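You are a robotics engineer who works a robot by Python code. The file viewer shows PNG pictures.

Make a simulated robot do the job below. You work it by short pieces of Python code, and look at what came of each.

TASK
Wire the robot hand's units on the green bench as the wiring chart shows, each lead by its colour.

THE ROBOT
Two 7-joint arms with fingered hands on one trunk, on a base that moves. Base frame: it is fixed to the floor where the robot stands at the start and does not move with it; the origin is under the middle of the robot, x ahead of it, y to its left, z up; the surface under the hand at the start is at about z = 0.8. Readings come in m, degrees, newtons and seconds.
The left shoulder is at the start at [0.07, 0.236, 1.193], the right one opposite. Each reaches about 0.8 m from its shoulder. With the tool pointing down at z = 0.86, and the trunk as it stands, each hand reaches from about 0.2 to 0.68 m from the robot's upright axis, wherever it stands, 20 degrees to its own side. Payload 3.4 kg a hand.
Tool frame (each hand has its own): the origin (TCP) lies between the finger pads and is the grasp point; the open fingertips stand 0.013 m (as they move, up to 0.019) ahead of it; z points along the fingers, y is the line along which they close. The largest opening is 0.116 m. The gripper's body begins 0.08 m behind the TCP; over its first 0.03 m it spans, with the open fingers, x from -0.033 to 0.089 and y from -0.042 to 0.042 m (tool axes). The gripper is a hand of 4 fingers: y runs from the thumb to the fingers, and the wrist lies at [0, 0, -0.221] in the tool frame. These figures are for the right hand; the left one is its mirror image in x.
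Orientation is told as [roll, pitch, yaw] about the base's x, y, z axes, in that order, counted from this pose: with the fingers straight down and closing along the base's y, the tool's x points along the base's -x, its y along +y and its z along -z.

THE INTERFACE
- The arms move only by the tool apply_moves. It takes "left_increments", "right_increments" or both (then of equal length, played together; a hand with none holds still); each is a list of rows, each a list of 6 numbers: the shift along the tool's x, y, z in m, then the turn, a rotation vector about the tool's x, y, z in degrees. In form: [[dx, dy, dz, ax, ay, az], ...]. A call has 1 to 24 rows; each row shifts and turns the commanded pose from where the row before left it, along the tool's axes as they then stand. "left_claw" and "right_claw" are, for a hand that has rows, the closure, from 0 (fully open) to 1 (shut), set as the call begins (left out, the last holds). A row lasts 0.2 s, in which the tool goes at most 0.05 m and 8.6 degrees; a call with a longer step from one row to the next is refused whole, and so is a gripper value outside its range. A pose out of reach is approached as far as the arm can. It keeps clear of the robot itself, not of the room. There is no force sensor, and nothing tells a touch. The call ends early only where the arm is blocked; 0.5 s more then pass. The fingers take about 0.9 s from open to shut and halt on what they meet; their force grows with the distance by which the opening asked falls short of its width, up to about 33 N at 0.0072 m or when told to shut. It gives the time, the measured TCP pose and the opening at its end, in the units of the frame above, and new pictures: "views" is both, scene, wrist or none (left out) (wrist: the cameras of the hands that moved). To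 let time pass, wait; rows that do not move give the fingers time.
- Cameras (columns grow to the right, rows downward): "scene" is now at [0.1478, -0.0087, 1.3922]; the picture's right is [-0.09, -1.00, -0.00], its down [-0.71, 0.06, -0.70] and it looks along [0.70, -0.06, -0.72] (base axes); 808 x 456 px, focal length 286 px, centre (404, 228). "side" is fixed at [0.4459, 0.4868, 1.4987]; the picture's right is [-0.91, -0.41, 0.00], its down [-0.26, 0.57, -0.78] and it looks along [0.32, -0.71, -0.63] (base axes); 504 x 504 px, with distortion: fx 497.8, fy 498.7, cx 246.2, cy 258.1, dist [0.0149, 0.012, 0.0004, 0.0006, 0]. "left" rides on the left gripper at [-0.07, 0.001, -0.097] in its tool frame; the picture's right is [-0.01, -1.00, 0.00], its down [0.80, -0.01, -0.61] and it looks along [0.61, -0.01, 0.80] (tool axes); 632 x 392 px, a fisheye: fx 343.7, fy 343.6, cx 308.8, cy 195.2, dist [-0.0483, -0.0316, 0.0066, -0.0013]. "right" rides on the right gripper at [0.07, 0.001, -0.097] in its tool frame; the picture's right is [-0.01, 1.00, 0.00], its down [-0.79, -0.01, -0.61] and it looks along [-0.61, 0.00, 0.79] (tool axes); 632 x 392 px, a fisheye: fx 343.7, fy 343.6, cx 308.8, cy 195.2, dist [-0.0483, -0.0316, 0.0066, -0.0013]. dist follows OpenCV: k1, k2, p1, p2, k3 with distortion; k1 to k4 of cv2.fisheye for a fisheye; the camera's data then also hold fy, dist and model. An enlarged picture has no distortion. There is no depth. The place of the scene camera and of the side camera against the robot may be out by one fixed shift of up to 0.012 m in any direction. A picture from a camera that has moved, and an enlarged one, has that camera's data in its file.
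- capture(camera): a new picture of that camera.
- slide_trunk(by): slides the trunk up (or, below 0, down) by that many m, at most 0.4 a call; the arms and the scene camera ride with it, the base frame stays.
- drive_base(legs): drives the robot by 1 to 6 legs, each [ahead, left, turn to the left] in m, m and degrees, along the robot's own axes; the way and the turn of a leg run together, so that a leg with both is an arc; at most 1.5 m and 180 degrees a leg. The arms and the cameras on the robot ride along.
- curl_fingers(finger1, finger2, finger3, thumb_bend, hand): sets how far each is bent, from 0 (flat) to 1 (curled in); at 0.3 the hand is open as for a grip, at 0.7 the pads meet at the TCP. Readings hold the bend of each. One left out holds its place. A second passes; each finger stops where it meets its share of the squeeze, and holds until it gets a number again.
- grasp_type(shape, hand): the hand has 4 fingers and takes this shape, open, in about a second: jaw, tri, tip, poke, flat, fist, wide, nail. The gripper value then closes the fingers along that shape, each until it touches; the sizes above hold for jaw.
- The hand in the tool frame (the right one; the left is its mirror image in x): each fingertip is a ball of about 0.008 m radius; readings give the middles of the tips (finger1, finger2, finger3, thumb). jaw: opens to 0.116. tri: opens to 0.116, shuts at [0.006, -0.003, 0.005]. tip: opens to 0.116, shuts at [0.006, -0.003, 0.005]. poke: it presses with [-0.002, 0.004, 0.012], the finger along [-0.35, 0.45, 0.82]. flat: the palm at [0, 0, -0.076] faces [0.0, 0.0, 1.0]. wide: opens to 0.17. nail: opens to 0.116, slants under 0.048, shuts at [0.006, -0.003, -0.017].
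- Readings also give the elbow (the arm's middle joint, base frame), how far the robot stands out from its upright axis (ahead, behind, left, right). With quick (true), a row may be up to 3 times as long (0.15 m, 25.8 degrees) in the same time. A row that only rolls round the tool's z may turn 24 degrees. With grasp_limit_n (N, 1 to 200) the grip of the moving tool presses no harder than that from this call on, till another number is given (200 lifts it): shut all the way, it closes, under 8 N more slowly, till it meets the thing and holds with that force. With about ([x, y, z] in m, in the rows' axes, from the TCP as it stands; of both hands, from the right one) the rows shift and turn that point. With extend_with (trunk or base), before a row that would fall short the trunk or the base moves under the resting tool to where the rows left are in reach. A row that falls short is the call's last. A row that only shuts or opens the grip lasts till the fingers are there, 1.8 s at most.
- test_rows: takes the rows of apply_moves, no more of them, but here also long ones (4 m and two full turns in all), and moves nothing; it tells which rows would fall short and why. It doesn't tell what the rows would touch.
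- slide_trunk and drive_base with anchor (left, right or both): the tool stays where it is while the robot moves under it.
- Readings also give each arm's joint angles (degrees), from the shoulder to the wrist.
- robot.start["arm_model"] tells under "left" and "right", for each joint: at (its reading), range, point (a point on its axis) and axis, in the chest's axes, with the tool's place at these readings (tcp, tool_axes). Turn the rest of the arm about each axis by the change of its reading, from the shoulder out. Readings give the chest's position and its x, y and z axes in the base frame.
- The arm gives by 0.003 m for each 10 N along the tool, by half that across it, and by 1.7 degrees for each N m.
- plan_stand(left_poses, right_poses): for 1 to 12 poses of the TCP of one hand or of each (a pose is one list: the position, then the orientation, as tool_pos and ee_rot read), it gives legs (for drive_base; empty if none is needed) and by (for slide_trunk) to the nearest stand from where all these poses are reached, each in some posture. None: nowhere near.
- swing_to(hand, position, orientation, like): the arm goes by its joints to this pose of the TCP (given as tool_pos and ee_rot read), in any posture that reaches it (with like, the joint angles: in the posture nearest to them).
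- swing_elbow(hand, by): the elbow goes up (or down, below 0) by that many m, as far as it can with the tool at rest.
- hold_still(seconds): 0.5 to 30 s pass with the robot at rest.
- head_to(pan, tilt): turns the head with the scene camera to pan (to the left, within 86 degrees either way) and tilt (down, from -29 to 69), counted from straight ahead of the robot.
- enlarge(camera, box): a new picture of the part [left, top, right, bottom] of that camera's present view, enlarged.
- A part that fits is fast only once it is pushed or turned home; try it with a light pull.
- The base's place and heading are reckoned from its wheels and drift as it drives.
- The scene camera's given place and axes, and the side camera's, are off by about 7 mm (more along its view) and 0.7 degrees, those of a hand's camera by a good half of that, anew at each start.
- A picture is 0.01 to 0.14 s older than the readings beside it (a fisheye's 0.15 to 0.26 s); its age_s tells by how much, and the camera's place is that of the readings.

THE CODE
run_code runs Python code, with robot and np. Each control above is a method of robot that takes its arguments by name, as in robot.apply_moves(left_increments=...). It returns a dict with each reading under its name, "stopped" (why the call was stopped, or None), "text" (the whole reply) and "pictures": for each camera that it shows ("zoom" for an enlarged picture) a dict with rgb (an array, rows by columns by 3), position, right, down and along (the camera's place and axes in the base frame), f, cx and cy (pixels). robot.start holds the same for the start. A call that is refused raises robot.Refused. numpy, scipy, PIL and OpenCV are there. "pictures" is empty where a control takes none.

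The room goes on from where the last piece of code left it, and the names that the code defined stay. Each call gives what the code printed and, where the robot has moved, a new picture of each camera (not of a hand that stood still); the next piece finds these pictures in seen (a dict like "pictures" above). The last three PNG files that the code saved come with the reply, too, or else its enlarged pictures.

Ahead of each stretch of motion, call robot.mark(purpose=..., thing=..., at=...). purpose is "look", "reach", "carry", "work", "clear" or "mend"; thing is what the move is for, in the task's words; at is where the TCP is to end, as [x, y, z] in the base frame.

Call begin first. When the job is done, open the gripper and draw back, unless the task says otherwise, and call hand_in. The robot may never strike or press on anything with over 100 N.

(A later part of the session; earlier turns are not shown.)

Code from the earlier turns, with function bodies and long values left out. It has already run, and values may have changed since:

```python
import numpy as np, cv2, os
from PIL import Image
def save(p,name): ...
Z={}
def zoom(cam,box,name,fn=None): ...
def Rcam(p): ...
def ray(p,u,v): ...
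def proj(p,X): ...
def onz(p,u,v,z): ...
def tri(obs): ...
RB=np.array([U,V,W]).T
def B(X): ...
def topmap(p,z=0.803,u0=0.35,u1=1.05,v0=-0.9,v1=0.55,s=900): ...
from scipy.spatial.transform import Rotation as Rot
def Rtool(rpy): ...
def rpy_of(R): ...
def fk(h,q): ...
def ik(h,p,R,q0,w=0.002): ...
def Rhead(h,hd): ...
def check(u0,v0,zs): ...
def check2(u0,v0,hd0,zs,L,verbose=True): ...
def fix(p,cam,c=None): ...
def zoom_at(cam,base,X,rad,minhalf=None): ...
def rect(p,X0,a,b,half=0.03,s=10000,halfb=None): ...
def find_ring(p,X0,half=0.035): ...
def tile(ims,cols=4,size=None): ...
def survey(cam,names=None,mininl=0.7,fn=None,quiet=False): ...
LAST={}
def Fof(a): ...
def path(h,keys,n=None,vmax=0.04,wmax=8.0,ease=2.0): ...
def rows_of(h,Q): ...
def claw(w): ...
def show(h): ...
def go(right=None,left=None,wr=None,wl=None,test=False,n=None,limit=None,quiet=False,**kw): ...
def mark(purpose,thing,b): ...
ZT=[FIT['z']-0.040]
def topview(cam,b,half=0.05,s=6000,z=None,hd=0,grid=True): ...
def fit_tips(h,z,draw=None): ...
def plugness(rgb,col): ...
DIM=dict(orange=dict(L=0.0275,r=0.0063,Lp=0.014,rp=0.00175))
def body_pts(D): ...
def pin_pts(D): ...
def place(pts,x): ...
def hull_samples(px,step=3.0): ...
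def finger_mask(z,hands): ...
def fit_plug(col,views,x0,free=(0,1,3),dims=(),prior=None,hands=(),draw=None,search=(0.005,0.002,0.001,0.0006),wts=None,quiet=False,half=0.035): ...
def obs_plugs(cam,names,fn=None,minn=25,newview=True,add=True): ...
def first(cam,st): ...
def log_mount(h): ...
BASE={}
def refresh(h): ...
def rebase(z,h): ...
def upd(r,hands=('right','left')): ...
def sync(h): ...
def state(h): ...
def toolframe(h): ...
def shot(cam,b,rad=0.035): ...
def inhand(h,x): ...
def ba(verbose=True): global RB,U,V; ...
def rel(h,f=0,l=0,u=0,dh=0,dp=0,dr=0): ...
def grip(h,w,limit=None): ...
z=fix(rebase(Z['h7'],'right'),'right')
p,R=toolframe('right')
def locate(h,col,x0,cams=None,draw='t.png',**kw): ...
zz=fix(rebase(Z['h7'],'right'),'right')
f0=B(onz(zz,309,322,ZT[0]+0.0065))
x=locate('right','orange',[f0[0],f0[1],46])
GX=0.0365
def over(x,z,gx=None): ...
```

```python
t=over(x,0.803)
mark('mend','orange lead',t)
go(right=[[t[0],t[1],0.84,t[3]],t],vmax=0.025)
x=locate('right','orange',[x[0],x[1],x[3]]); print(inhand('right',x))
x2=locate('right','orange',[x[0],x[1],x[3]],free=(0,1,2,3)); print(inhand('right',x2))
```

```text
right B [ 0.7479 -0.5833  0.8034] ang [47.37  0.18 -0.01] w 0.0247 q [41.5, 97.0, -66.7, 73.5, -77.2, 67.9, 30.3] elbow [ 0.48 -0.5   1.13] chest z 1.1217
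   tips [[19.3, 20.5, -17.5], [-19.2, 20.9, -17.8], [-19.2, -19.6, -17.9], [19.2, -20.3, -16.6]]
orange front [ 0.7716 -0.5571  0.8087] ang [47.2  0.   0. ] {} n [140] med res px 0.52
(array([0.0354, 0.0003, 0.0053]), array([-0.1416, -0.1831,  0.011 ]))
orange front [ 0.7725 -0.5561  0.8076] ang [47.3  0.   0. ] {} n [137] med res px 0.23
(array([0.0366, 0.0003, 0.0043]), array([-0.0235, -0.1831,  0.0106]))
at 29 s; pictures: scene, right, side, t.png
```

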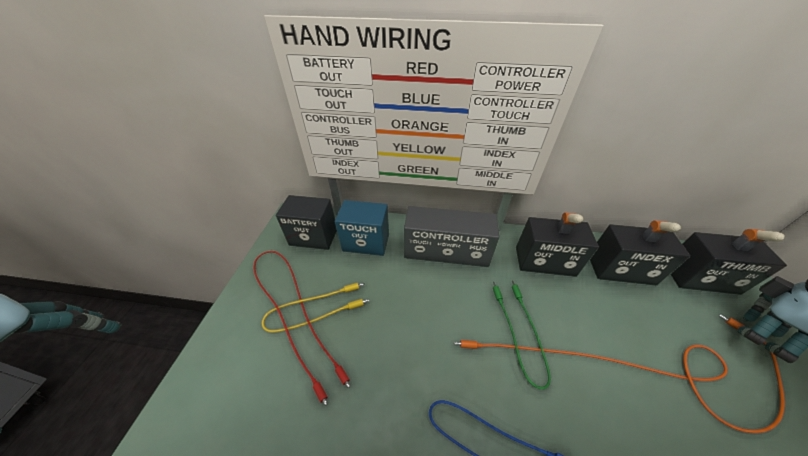

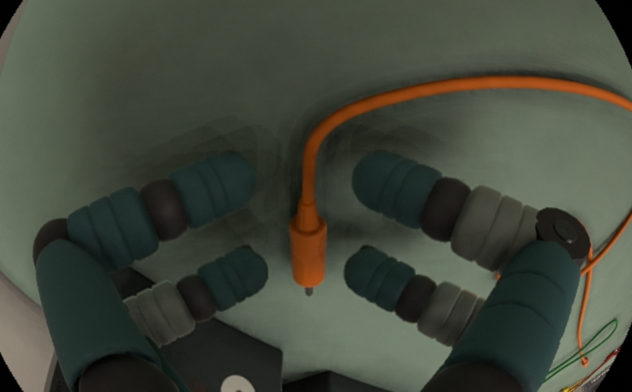

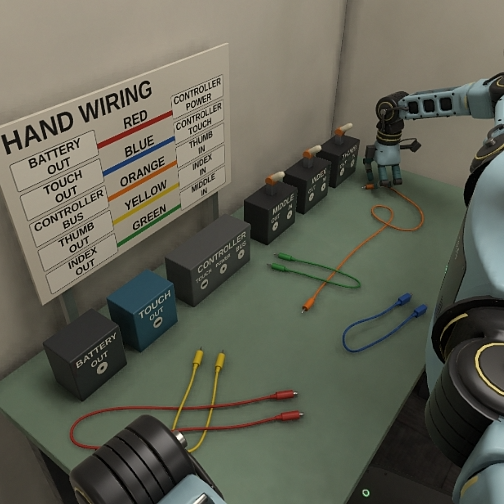

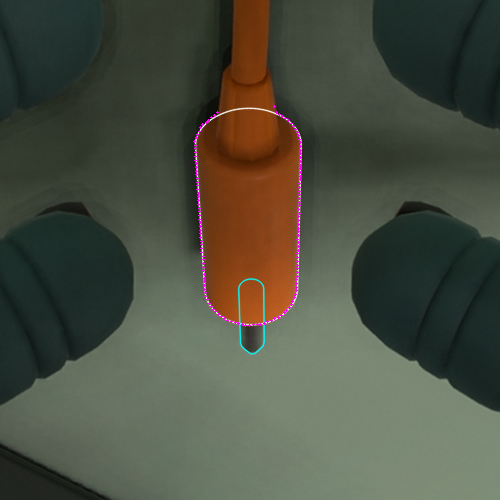

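```python
go(right=[rel('right',0.0,0.0003,-0.012,0,-0.1,0)],vmax=0.008)
grip('right',0.0,limit=6)
def held(h,col,hx,ha=(0,0,0),cams=(),draw='t.png',free=(0,1,2,3,4),prior=None,**kw):
    p,a,F=state(h); c=B(p+F@(np.array(hx)-[0.008,0,0]))
    zs=[shot(c_,c,0.04) for c_ in (h,)+tuple(cams)]; zs=[z for z in zs if z is not None]
    x0=np.r_[B(p+F@hx),Rot.from_matrix(RB.T@F@Rot.from_euler('ZYX',ha,degrees=True).as_matrix()).as_euler('ZYX',degrees=True)]
    x,D,ims=fit_plug(col,zs,x0,free=free,hands=[h],draw=draw,prior=prior,search=(0.003,0.002,0.001,0.0006),**kw); ih=inhand(h,x); print('in hand mm',(ih[0]*1000).round(2),'ang',ih[1].round(2),'clock',LAST['clock']); return x,ih,zs
x,ih,zs=held('right','orange',[0.0366,0,0.0163],free=(0,1,2,3))
save(zs[0],'t2.png')
```

```text
right B [ 0.7479 -0.5829  0.7925] ang [47.35  0.18 -0.04] w 0.0248 q [40.8, 96.1, -67.5, 72.8, -77.0, 66.3, 30.1] elbow [ 0.48 -0.5   1.13] chest z 1.1217
   tips [[19.3, 20.5, -17.5], [-19.2, 20.9, -17.8], [-19.2, -19.6, -17.9], [19.2, -20.3, -16.6]]
right B [ 0.7475 -0.5829  0.7923] ang [47.4   0.15 -0.03] w 0.0065 q [40.7, 96.0, -67.6, 72.7, -76.9, 66.2, 30.1] elbow [ 0.48 -0.5   1.13] chest z 1.1217
   tips [[19.2, 11.2, -17.9], [-18.2, 13.5, -17.3], [-19.2, -12.8, -16.2], [19.4, -9.9, -17.2]]
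orange front [ 0.7722 -0.5561  0.8091] ang [48.2  0.2 -0. ] {} n [87] med res px 0.26
in hand mm [36.4  -0.06 16.9 ] ang [ 0.76 -0.   -0.  ] clock 31.2
at 31 s; pictures: scene, right, side, t.png, t2.png
```

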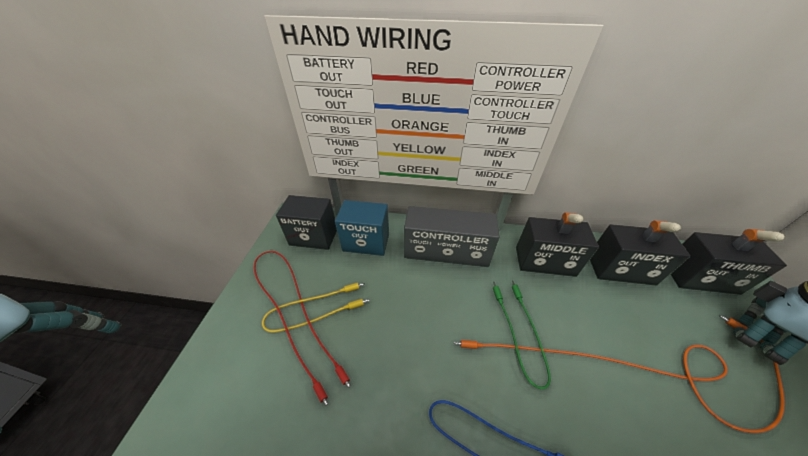

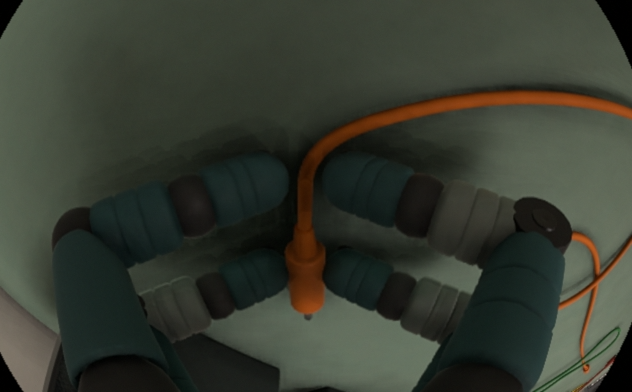

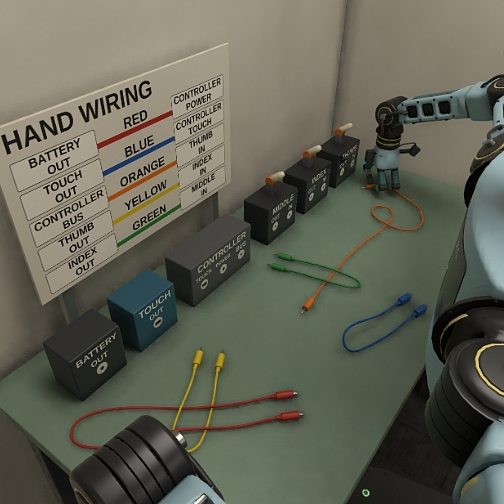

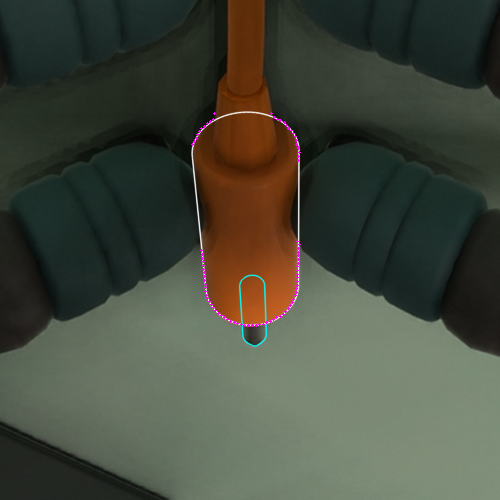

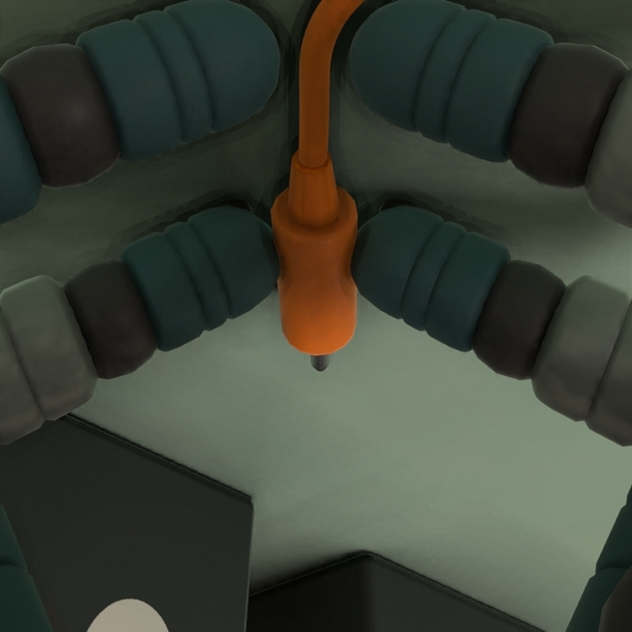

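```python
mark('carry','orange lead',[0.7715,-0.598,0.825])
p,a,F=state('right'); b=B(p)
go(right=[[b[0],b[1],b[2]+0.018,a[0]],[0.755,-0.595,0.825,15],[0.7715,-0.598,0.8255,-0.8]],vmax=0.009,wmax=7)
x,ih,zs=held('right','orange',[0.0364,0,0.0169],cams=('side','scene'))
x,ih,zs=held('right','orange',[0.0364,0,0.0169],draw='t2.png')
save(shot('right',[0.825,-0.598,0.842],0.04),'t3.png')
```

```text
right B [ 0.7716 -0.5985  0.8246] ang [-0.54 -0.34 -0.06] w 0.0002 q [42.0, 91.9, -59.1, 64.3, -81.0, 74.9, 74.7] elbow [ 0.49 -0.49  1.12] chest z 1.1217
   tips [[19.2, 7.6, -17.3], [-19.3, 7.4, -19.4], [-19.2, -7.7, -19.5], [18.2, -5.1, -16.1]]
numpy/_core/fromnumeric.py:3860: RuntimeWarning: Mean of empty slice.
  return _methods._mean(a, axis=axis, dtype=dtype,
numpy/_core/_methods.py:144: RuntimeWarning: invalid value encountered in scalar divide
  ret = ret.dtype.type(ret / rcount)
orange front [ 0.8018 -0.6053  0.8359] ang [ 2.7 -2.1 -0.1] {} n [0, 0, 0] med res px nan
in hand mm [30.4  -6.55 11.13] ang [ 3.19 -1.79  0.02] clock 34.3
orange front [ 0.8165 -0.5975  0.7948] ang [ 1.9 48.2 -0.1] {} n [17] med res px 0.23
in hand mm [ 44.77   1.47 -30.04] ang [ 2.56 48.51  0.05] clock 34.3
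at 35 s; pictures: scene, right, side, t.png, t2.png, t3.png
```

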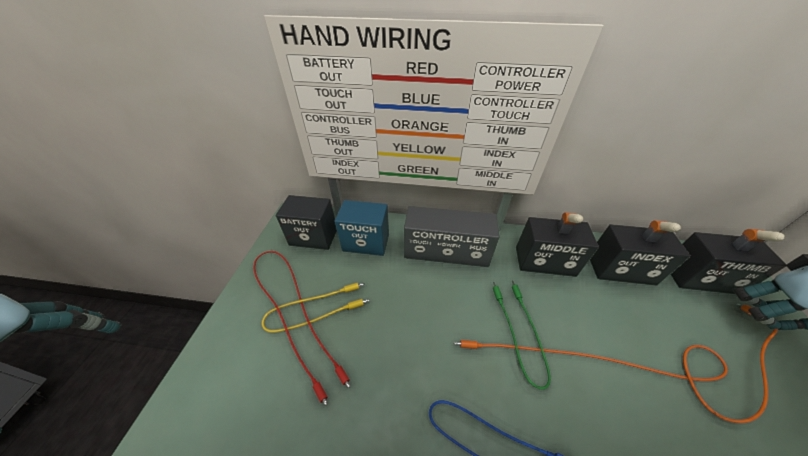

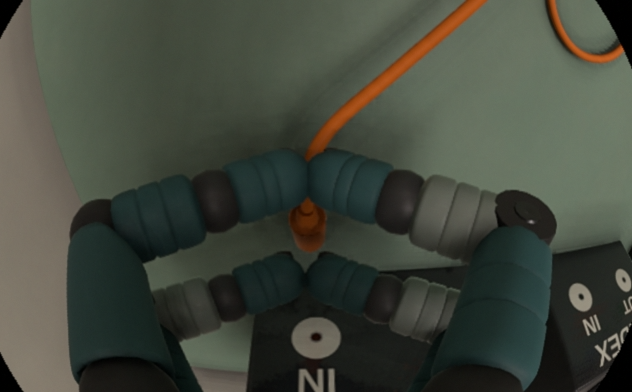

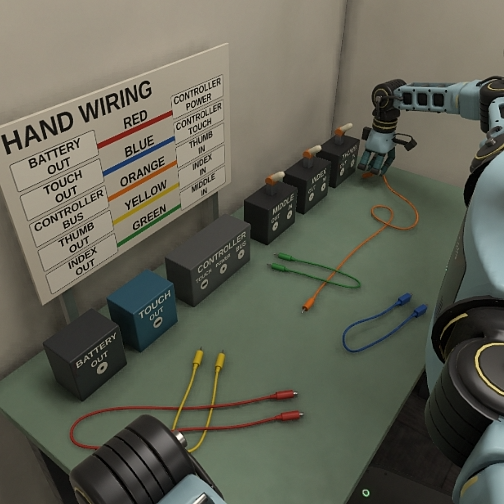

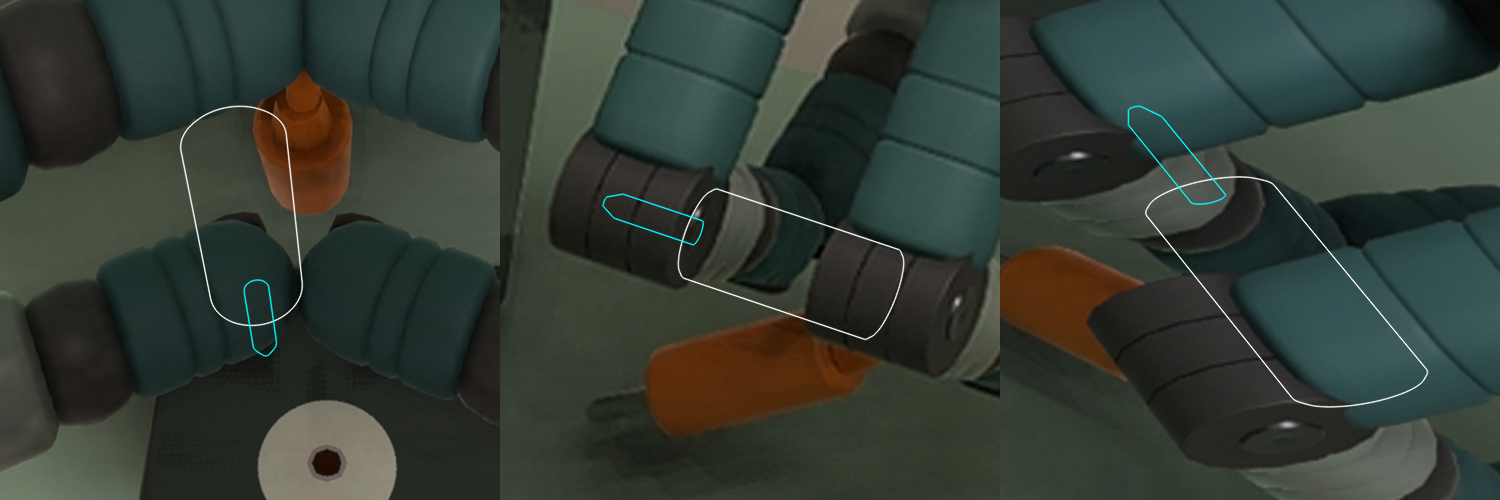

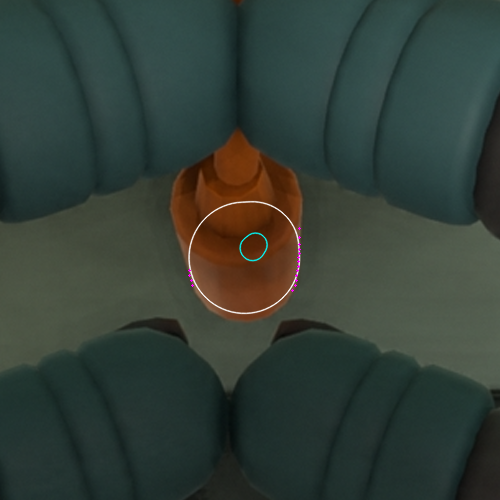

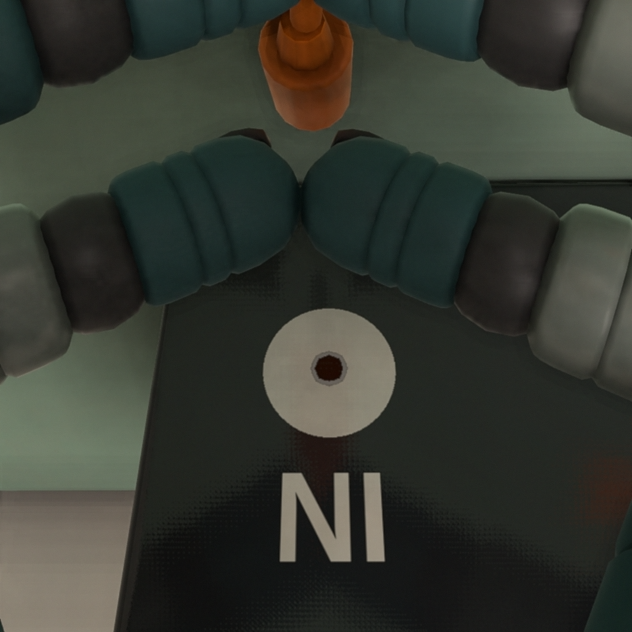

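```python
print(survey('right',['thin','thout','idxin','idxout'],quiet=True))
p,a,F=state('right'); save(shot('side',B(p+F@[0,0,0.01]),0.05),'t2.png')
mark('mend','orange lead',[0.745,-0.598,0.80])
go(right=[[0.745,-0.598,0.799,0]],vmax=0.012,limit=200)
go(right=[rel('right',0,0,0.002),[0.738,-0.598,0.85,0]],wr=0.028,vmax=0.02)
r=upd(robot.grasp_type(shape='jaw',hand='right'))
print(survey('right',['thin','thout','idxin','idxout'],quiet=True))
ba()
```

```text
['thin', 'idxin', 'idxout']
right B [ 0.7451 -0.5976  0.8003] ang [-0.02 -0.    0.36] w 0.0002 q [37.9, 96.2, -64.5, 69.4, -74.8, 67.5, 73.8] elbow [ 0.48 -0.49  1.13] chest z 1.1217
   tips [[19.5, 8.2, -16.3], [-19.9, 5.8, -21.0], [-19.7, -4.9, -21.7], [18.2, -5.1, -16.1]]
right B [ 0.7377 -0.5984  0.8485] ang [-0.09  0.03 -0.2 ] w 0.028 q [47.0, 101.2, -67.3, 74.6, -77.2, 73.2, 75.7] elbow [ 0.46 -0.5   1.15] chest z 1.1239
   tips [[18.5, 22.3, -17.8], [-19.4, 22.2, -17.9], [-18.8, -22.8, -17.1], [19.5, -21.7, -17.9]]
['thin', 'thout', 'idxout']
line u 0.8368 ang -12.45 z 0.8411 table 0.8015 sd [0.0005 0.0013 0.0007] rms mm 0.05 n 101
scene [-1.5  5.9  5.1] [ 0.08 -0.3  -0.38] sd [0.7 1.2 0.8] [0.09 0.07 0.07]
side [-2.8 -2.1 -2.9] [ 0.05  0.24 -0.31] sd [1.8 2.  1.5] [0.1  0.09 0.1 ]
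left [-4.4  3.4 -1.7] [ 0.18 -0.17 -0.31] sd [1.4 1.3 1.2] [0.11 0.14 0.11]
right [ 1.1 -4.5  4.3] [-0.33 -0.48 -0.16] sd [0.2 0.2 0.7] [0.07 0.07 0.06]
{'bat': 0.2907, 'touch': 0.1607, 'ctouch': 0.0308, 'cpow': -0.0292, 'cbus': -0.0892, 'midout': -0.2193, 'midin': -0.2792, 'idxout': -0.3792, 'idxin': -0.4391, 'thout': -0.5392, 'thin': -0.5991}
view dev [0.0006 0.0004 0.0004 0.0005 0.0007 0.0008]
at 39 s; pictures: scene, right, side, t2.png
```

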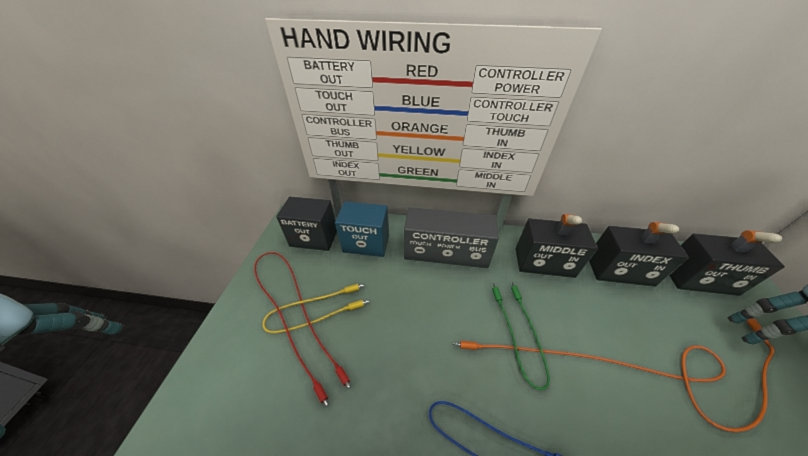

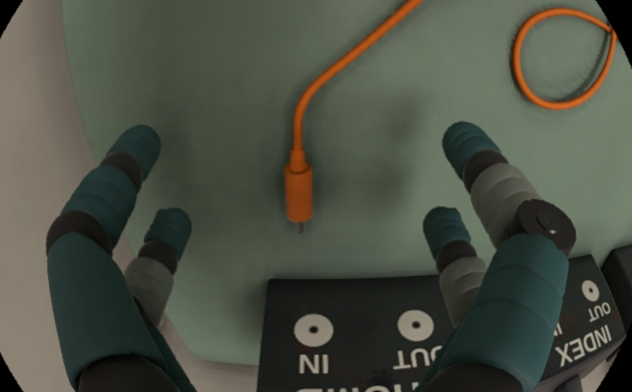

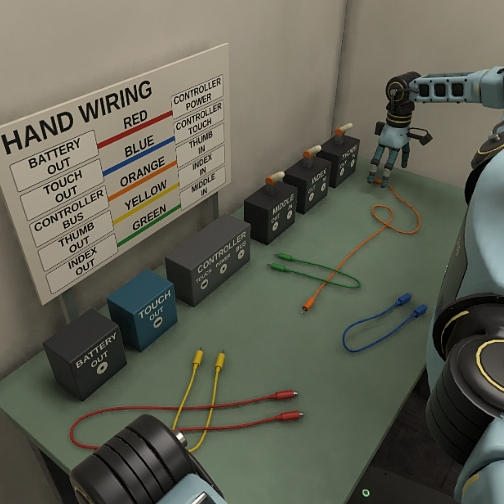

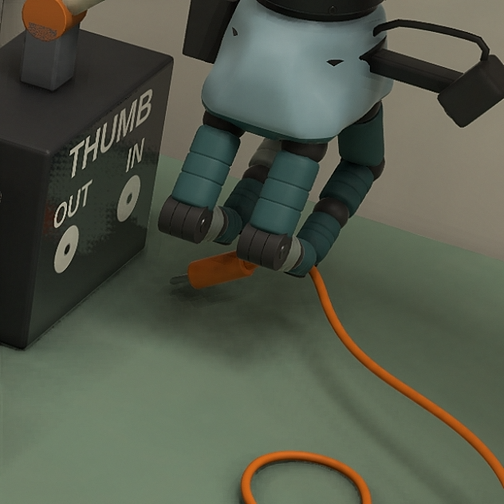

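```python
zz=fix(rebase(BASE['right'],'right'),'right'); f0=B(onz(zz,299.5,217,ZT[0]+0.0065)); print(f0)
x=locate('right','orange',[f0[0],f0[1],2])
t=over(x,0.826)
mark('mend','orange lead',over(x,0.813))
go(right=[t],wr=0.022,vmax=0.012,n=5)
x=locate('right','orange',[x[0],x[1],x[3]],free=(0,1,2,3)); ih=inhand('right',x); print(ih)
zoom('right',[205,70,425,290],'h7'); tp2=fit_tips('right',rebase(Z['h7'],'right'))
```

```text
[ 0.7796 -0.6066  0.808 ]
orange front [ 0.778 -0.606  0.808] ang [-0.3  0.   0. ] {} n [161] med res px 0.38
right B [ 0.7419 -0.6053  0.8256] ang [-0.25  0.06 -0.18] w 0.024 q [45.9, 97.6, -68.3, 70.2, -77.2, 71.1, 74.1] elbow [ 0.47 -0.5   1.14] chest z 1.1238
   tips [[18.9, 21.9, 5.5], [-19.4, 20.7, 5.0], [-19.0, -20.3, 4.6], [19.4, -19.9, 4.8]]
orange front [ 0.778  -0.6053  0.8074] ang [-0.3  0.   0. ] {} n [152] med res px 0.23
(array([ 0.0362,  0.0002, -0.0181]), array([-0.0485, -0.0639,  0.1773]))
tip [0.0189 0.0219 0.0055] r mm 8.00 seen-read (tool) mm [ 0.09  3.49 -0.74] inl 0.89
tip [-0.0194  0.0207  0.005 ] r mm 8.54 seen-read (tool) mm [ 0.96  4.85 -0.16] inl 0.63
tip [-0.019  -0.0203  0.0046] r mm 8.45 seen-read (tool) mm [ 1.1  -5.44 -0.4 ] inl 0.66
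tip [ 0.0194 -0.0199  0.0048] r mm 7.61 seen-read (tool) mm [-0.03 -2.37 -0.59] inl 0.83
at 41 s; pictures: scene, right, side, t.png, h7.png
```

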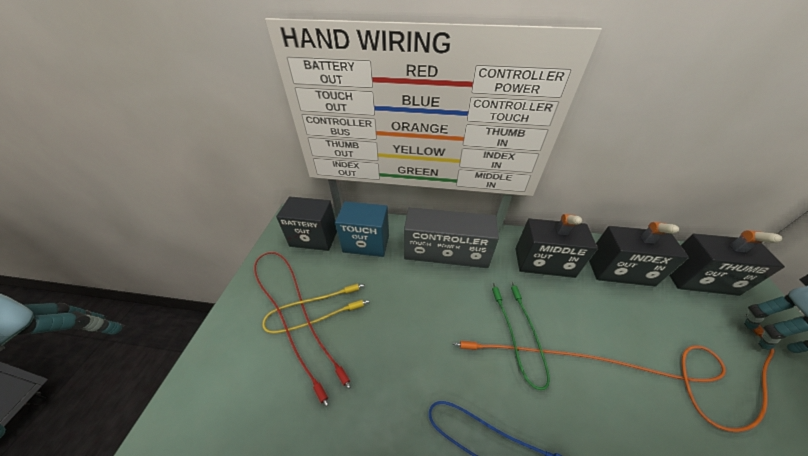

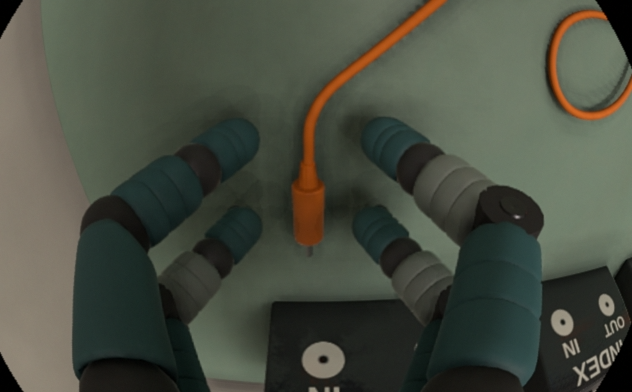

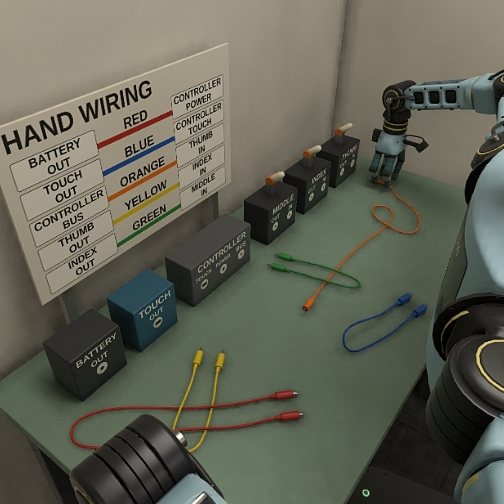

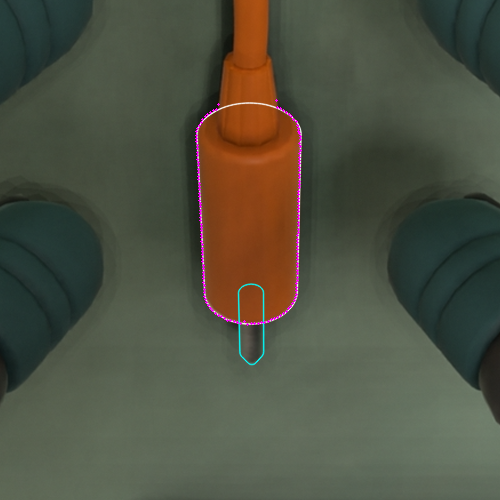

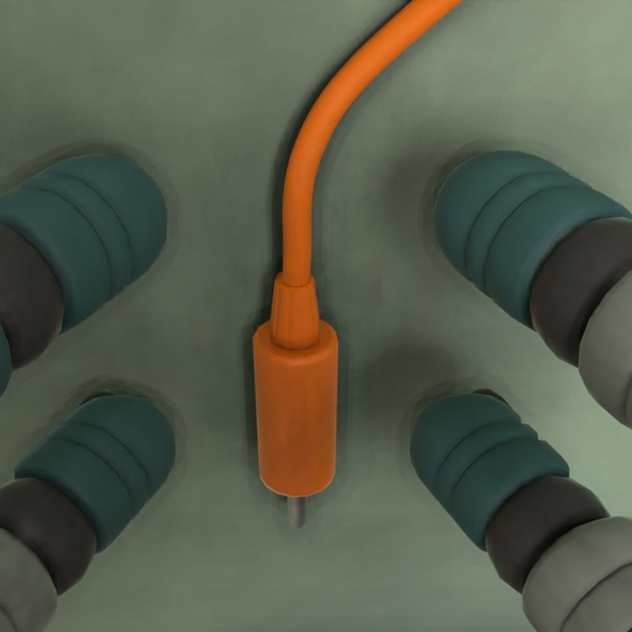

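```python
go(right=[rel('right',-0.0002,0.0002,-0.0133,0,0,0.15)],vmax=0.008)
def grip(h,w,limit=None,rows=1):
    a={h+'_increments':[[0.]*6]*rows,h+'_claw':claw(w)}
    if limit: a['grasp_limit_n']=limit
    r=upd(robot.apply_moves(**a)); show(h); return r
grip('right',0.0095,rows=2)
x,ih,zs=held('right','orange',[0.0364,0,-0.005],free=(0,1,2,3),draw=None); A=[zs[0]]
go(right=[rel('right',0,0,0.012)],vmax=0.008)
x,ih,zs=held('right','orange',ih[0],draw=None); A.append(zs[0])
upd(robot.hold_still(seconds=1.5)); show('right')
x,ih,zs=held('right','orange',ih[0],draw='t.png'); A.append(zs[0])
Image.fromarray(tile([np.asarray(z['rgb']).astype(np.uint8) for z in A],3,(500,500))).save('t2.png')
```

```text
right B [ 0.7423 -0.6059  0.8139] ang [-0.23  0.18  0.3 ] w 0.0216 q [45.2, 96.4, -69.2, 68.8, -76.2, 69.9, 73.2] elbow [ 0.48 -0.5   1.14] chest z 1.1239
   tips [[18.7, 19.7, 3.8], [-18.7, 19.6, 4.3], [-18.9, -18.6, 4.8], [18.8, -18.5, 4.8]]
right B [ 0.7421 -0.6058  0.8141] ang [-0.24  0.1   0.22] w 0.0102 q [45.1, 96.4, -69.2, 68.8, -76.2, 69.7, 73.2] elbow [ 0.48 -0.5   1.14] chest z 1.1239
   tips [[19.0, 10.6, 4.2], [-19.3, 13.2, 5.3], [-19.4, -13.3, 3.6], [17.9, -12.2, 4.1]]
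orange front [ 0.7783 -0.6063  0.8079] ang [0.3 0.1 0.2] {} n [99] med res px 0.25
in hand mm [36.24 -0.31 -6.17] ang [ 0.59  0.   -0.  ] clock 42.8
right B [ 0.7427 -0.6051  0.8246] ang [-0.21  0.17  0.26] w 0.0088 q [45.5, 97.3, -68.1, 69.6, -76.7, 71.3, 73.6] elbow [ 0.48 -0.5   1.14] chest z 1.1238
   tips [[18.9, 13.1, 4.8], [-19.1, 11.8, 4.0], [-19.4, -13.3, 3.6], [18.3, -13.4, 5.1]]
orange front [ 0.7701 -0.6072  0.7861] ang [ 1.4 62.6  0.3] {} n [51] med res px 0.48
in hand mm [ 27.56  -2.16 -38.42] ang [ 1.08 62.41 -0.31] clock 44.2
right B [ 0.7428 -0.605   0.8247] ang [-0.2   0.16  0.32] w 0.0093 q [45.6, 97.2, -68.0, 69.5, -76.7, 71.4, 73.6] elbow [ 0.48 -0.5   1.14] chest z 1.1238
   tips [[18.9, 13.1, 4.8], [-19.1, 11.8, 4.0], [-19.6, -12.9, 3.7], [18.3, -13.4, 5.1]]
orange front [ 0.7599 -0.6069  0.8092] ang [   1.6 -111.4    0.3] {} n [53] med res px 0.33
in hand mm [ 17.16  -1.89 -15.48] ang [-179.05  -68.42 -178.81] clock 45.7
at 46 s; pictures: scene, right, side, t.png, t2.png
```

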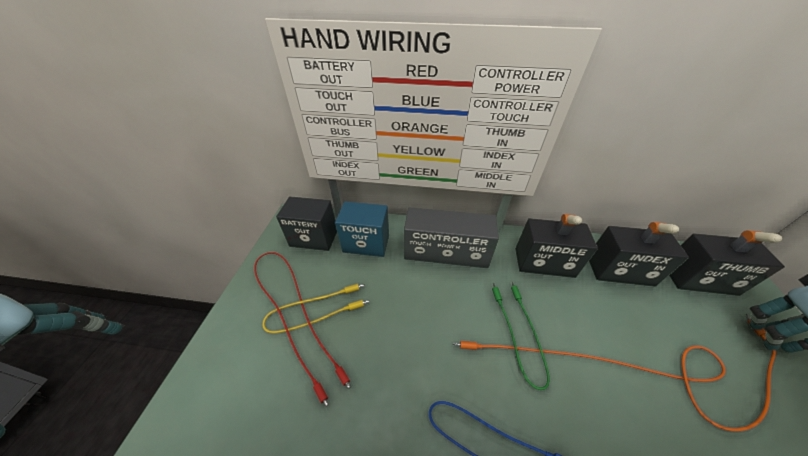

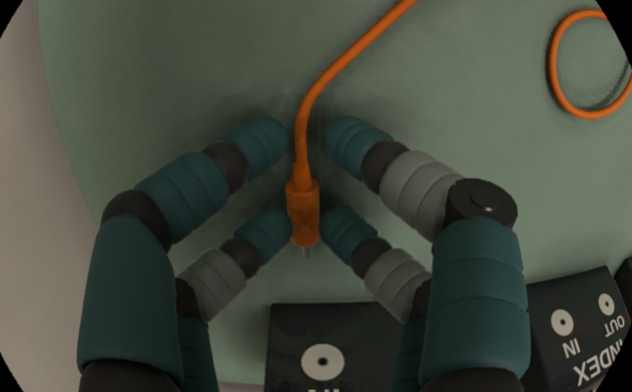

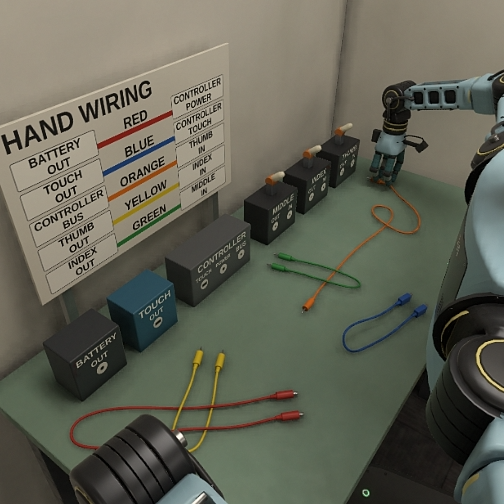

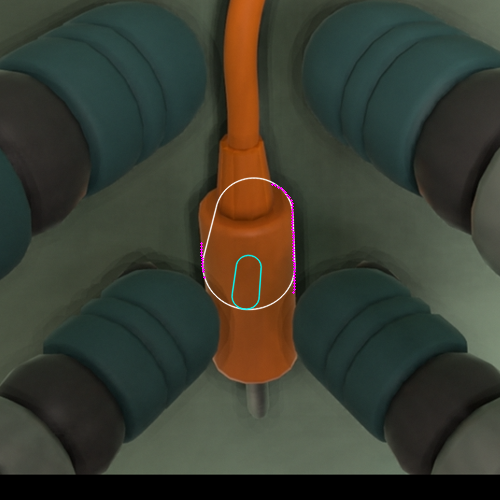

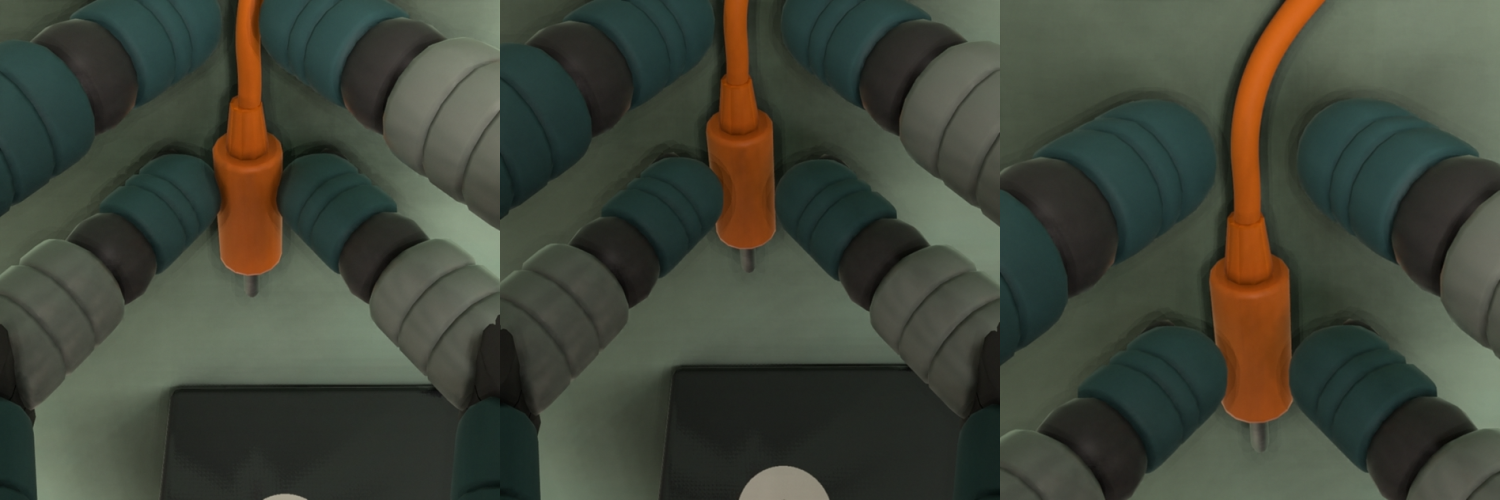

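```python
x=locate('right','orange',[0.778,-0.606,0],free=(0,1,3)); ih=inhand('right',x); print(ih)
go(right=[rel('right',0,0,0),rel('right',ih[0][0]-0.0365,ih[0][1],-0.0122)],wr=0.02,vmax=0.006)
grip('right',0.0,rows=2)
pr={4:3.0}
x,ih,zs=held('right','orange',[0.0364,0,-0.006],free=(0,1,2,3),draw=None); A=[zs[0]]
go(right=[rel('right',0,0,0.014)],vmax=0.008)
x,ih,zs=held('right','orange',[0.0364,0,-0.006],draw=None,prior=pr); A.append(zs[0])
upd(robot.hold_still(seconds=1.5)); show('right')
x,ih,zs=held('right','orange',[0.0364,0,-0.006],draw='t.png',prior=pr); A.append(zs[0])
Image.fromarray(tile([np.asarray(z['rgb']).astype(np.uint8) for z in A],3,(500,500))).save('t2.png')
```

```text
orange front [ 0.7782 -0.6064  0.808 ] ang [1.5 0.  0. ] {} n [103] med res px 0.26
(array([ 0.0354, -0.0013, -0.0166]), array([ 1.6843, -0.1551, -0.3207]))
right B [ 0.7409 -0.6066  0.8141] ang [-0.22  0.18  0.15] w 0.0183 q [44.7, 96.6, -69.1, 68.7, -76.0, 69.7, 73.0] elbow [ 0.48 -0.5   1.13] chest z 1.1239
   tips [[19.3, 17.7, 4.5], [-19.5, 17.9, 5.5], [-17.8, -18.0, 3.6], [17.4, -18.0, 5.6]]
right B [ 0.7399 -0.6066  0.8152] ang [-0.3   0.17  0.23] w 0.0002 q [44.8, 96.6, -68.9, 68.5, -76.1, 69.9, 72.9] elbow [ 0.48 -0.5   1.13] chest z 1.1256
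   tips [[18.7, 9.9, 6.1], [-19.0, 12.3, 5.0], [-19.3, -13.9, 5.1], [17.8, -5.3, 5.4]]
orange front [ 0.7769 -0.608   0.8079] ang [-2.9  0.2  0.2] {} n [92] med res px 0.23
in hand mm [36.97 -1.22 -7.26] ang [-2.56 -0.01  0.01] clock 47.9
right B [ 0.7406 -0.6074  0.8268] ang [-0.19  0.14  0.27] w 0.0002 q [45.2, 97.6, -67.8, 69.6, -76.4, 71.4, 73.3] elbow [ 0.47 -0.5   1.14] chest z 1.1259
   tips [[18.8, 8.1, 5.6], [-19.3, 4.6, 2.7], [-18.9, -5.8, 2.5], [18.6, -2.8, 4.5]]
orange front [ 0.7879 -0.5903  0.7684] ang [84.6 -0.   0.3] {} n [26] med res px 0.14
in hand mm [ 47.35  17.   -58.31] ang [84.83  0.22  0.1 ] clock 50.0
right B [ 0.7405 -0.6078  0.827 ] ang [-0.2   0.15  0.27] w 0.0002 q [45.2, 97.6, -67.8, 69.5, -76.4, 71.5, 73.2] elbow [ 0.47 -0.5   1.14] chest z 1.1259
   tips [[18.4, 7.9, 6.7], [-19.0, 6.6, 3.6], [-18.9, -5.8, 2.5], [18.4, -4.8, 6.3]]
orange front [ 0.715  -0.5987  0.8396] ang [61.5 76.2  0.3] {} n [27] med res px 1.27
in hand mm [-25.58   9.08  12.51] ang [60.6  76.38 -0.84] clock 51.5
at 52 s; pictures: scene, right, side, t.png, t2.png
```

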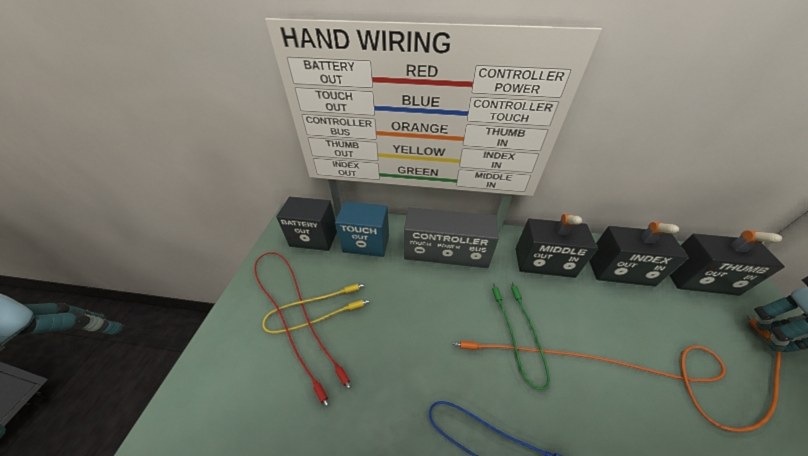

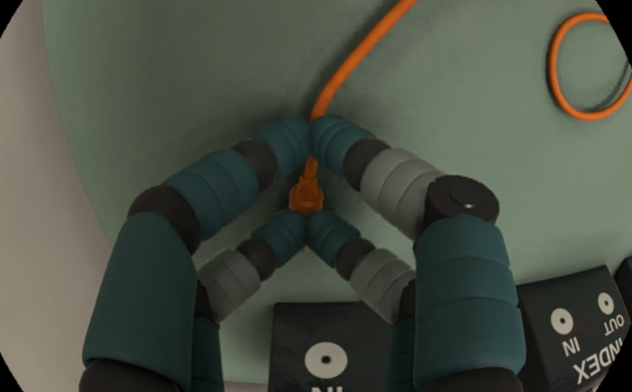

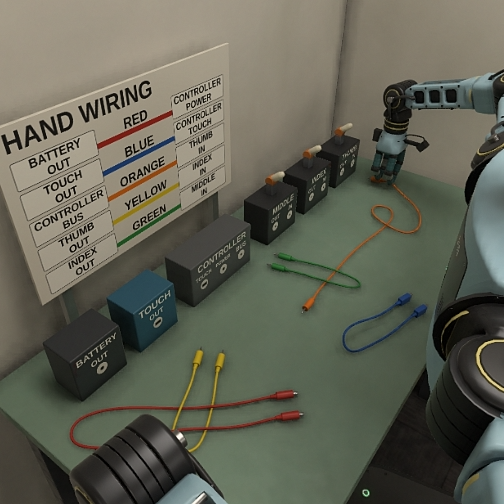

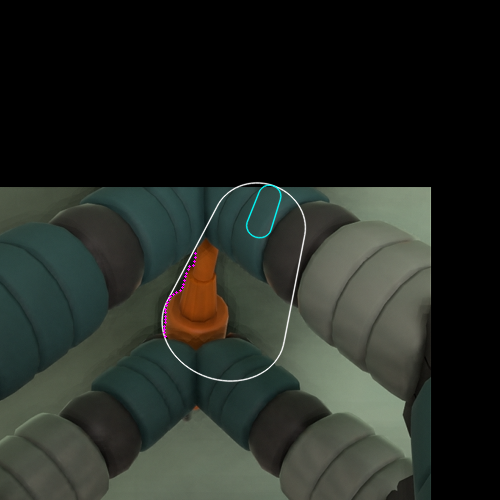

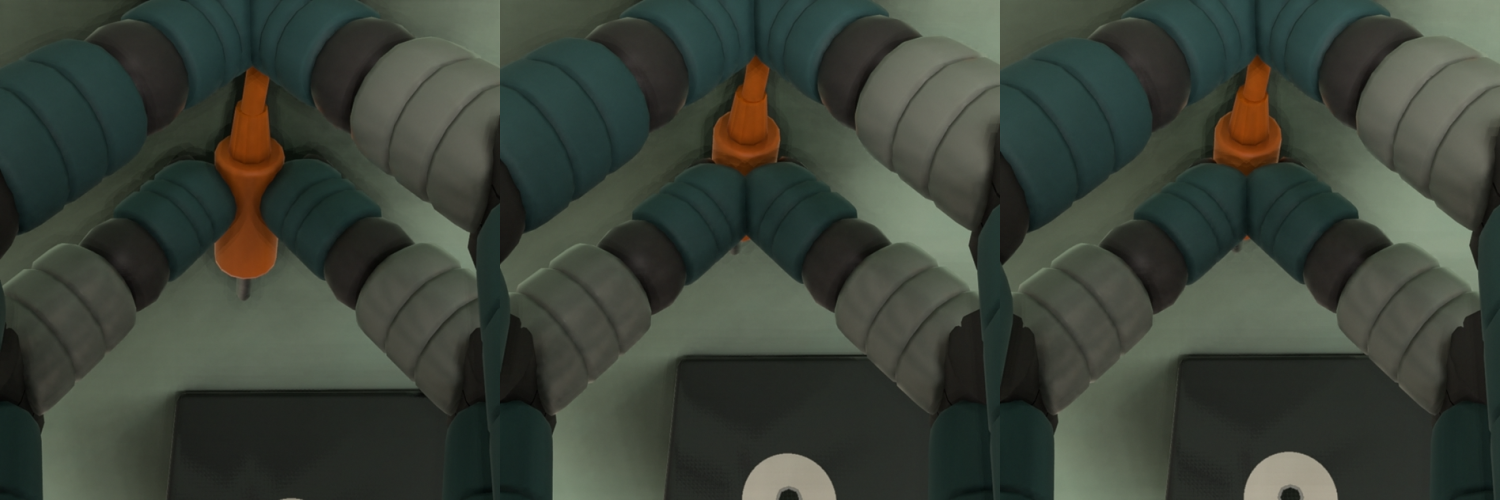

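```python
print(LAST['right_bend'])
grip('right',0.021,rows=3); print(LAST['right_bend'])
x=locate('right','orange',[0.777,-0.608,-2],free=(0,1,2,3)); ih=inhand('right',x); print(ih)
go(right=[rel('right',ih[0][0]-0.0365,ih[0][1],ih[0][2]+0.0070,ih[1][0])],vmax=0.006)
x=locate('right','orange',[x[0],x[1],x[3]],free=(0,1,2,3)); ih=inhand('right',x); print(ih)
r=upd(robot.curl_fingers(finger2=0.70,finger3=0.70,hand='right')); show('right'); print(LAST['right_bend'])
p,a,F=state('right'); c=B(p+F@[0.025,0,-0.006])
A=[shot('right',c,0.04)]
upd(robot.hold_still(seconds=0.5)); show('right'); print(LAST['right_bend']); A.append(shot('right',c,0.04))
Image.fromarray(tile([np.asarray(z['rgb']).astype(np.uint8) for z in A],3,(600,600))).save('t2.png')
```

```text
[0.7, 0.71, 0.71, 0.7]
right B [ 0.7406 -0.6078  0.8269] ang [-0.2   0.16  0.27] w 0.0216 q [45.2, 97.6, -67.8, 69.5, -76.4, 71.5, 73.2] elbow [ 0.47 -0.5   1.14] chest z 1.1259
   tips [[19.1, 18.4, 5.0], [-19.1, 19.1, 5.3], [-18.5, -17.5, 3.7], [18.3, -19.5, 3.9]]
[0.63, 0.63, 0.63, 0.62]
orange front [ 0.7787 -0.6121  0.8085] ang [-2.7  0.   0. ] {} n [143] med res px 0.03
(array([ 0.0382, -0.0042, -0.0183]), array([-2.5191, -0.1673, -0.26  ]))
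right B [ 0.7426 -0.6121  0.8153] ang [-3.01  0.31  0.48] w 0.0216 q [44.6, 95.8, -68.2, 66.7, -75.9, 70.7, 74.6] elbow [ 0.48 -0.5   1.13] chest z 1.1259
   tips [[19.1, 18.4, 5.0], [-19.1, 19.1, 5.3], [-18.5, -17.5, 3.7], [18.3, -19.5, 3.9]]
orange front [ 0.7794 -0.6127  0.8064] ang [-3.3  0.   0. ] {} n [145] med res px 0.25
(array([ 0.0368,  0.0013, -0.0087]), array([-0.2769, -0.3113, -0.4762]))
right B [ 0.7426 -0.6111  0.8169] ang [-3.15  0.2   0.38] w 0.0224 q [44.7, 95.9, -68.1, 66.8, -76.0, 70.8, 74.7] elbow [ 0.48 -0.5   1.14] chest z 1.126
   tips [[19.1, 18.4, 5.0], [-19.2, 10.9, 6.5], [-18.1, -10.9, 6.9], [18.3, -19.5, 3.9]]
[0.63, 0.67, 0.67, 0.62]
right B [ 0.7425 -0.611   0.8168] ang [-3.1   0.21  0.39] w 0.0224 q [44.7, 95.9, -68.1, 66.8, -76.0, 70.8, 74.7] elbow [ 0.48 -0.5   1.14] chest z 1.126
   tips [[19.1, 18.4, 5.0], [-19.0, 11.2, 6.4], [-18.1, -10.9, 6.9], [18.3, -19.5, 3.9]]
[0.63, 0.68, 0.67, 0.62]
at 56 s; pictures: scene, right, side, t.png, t2.png
```

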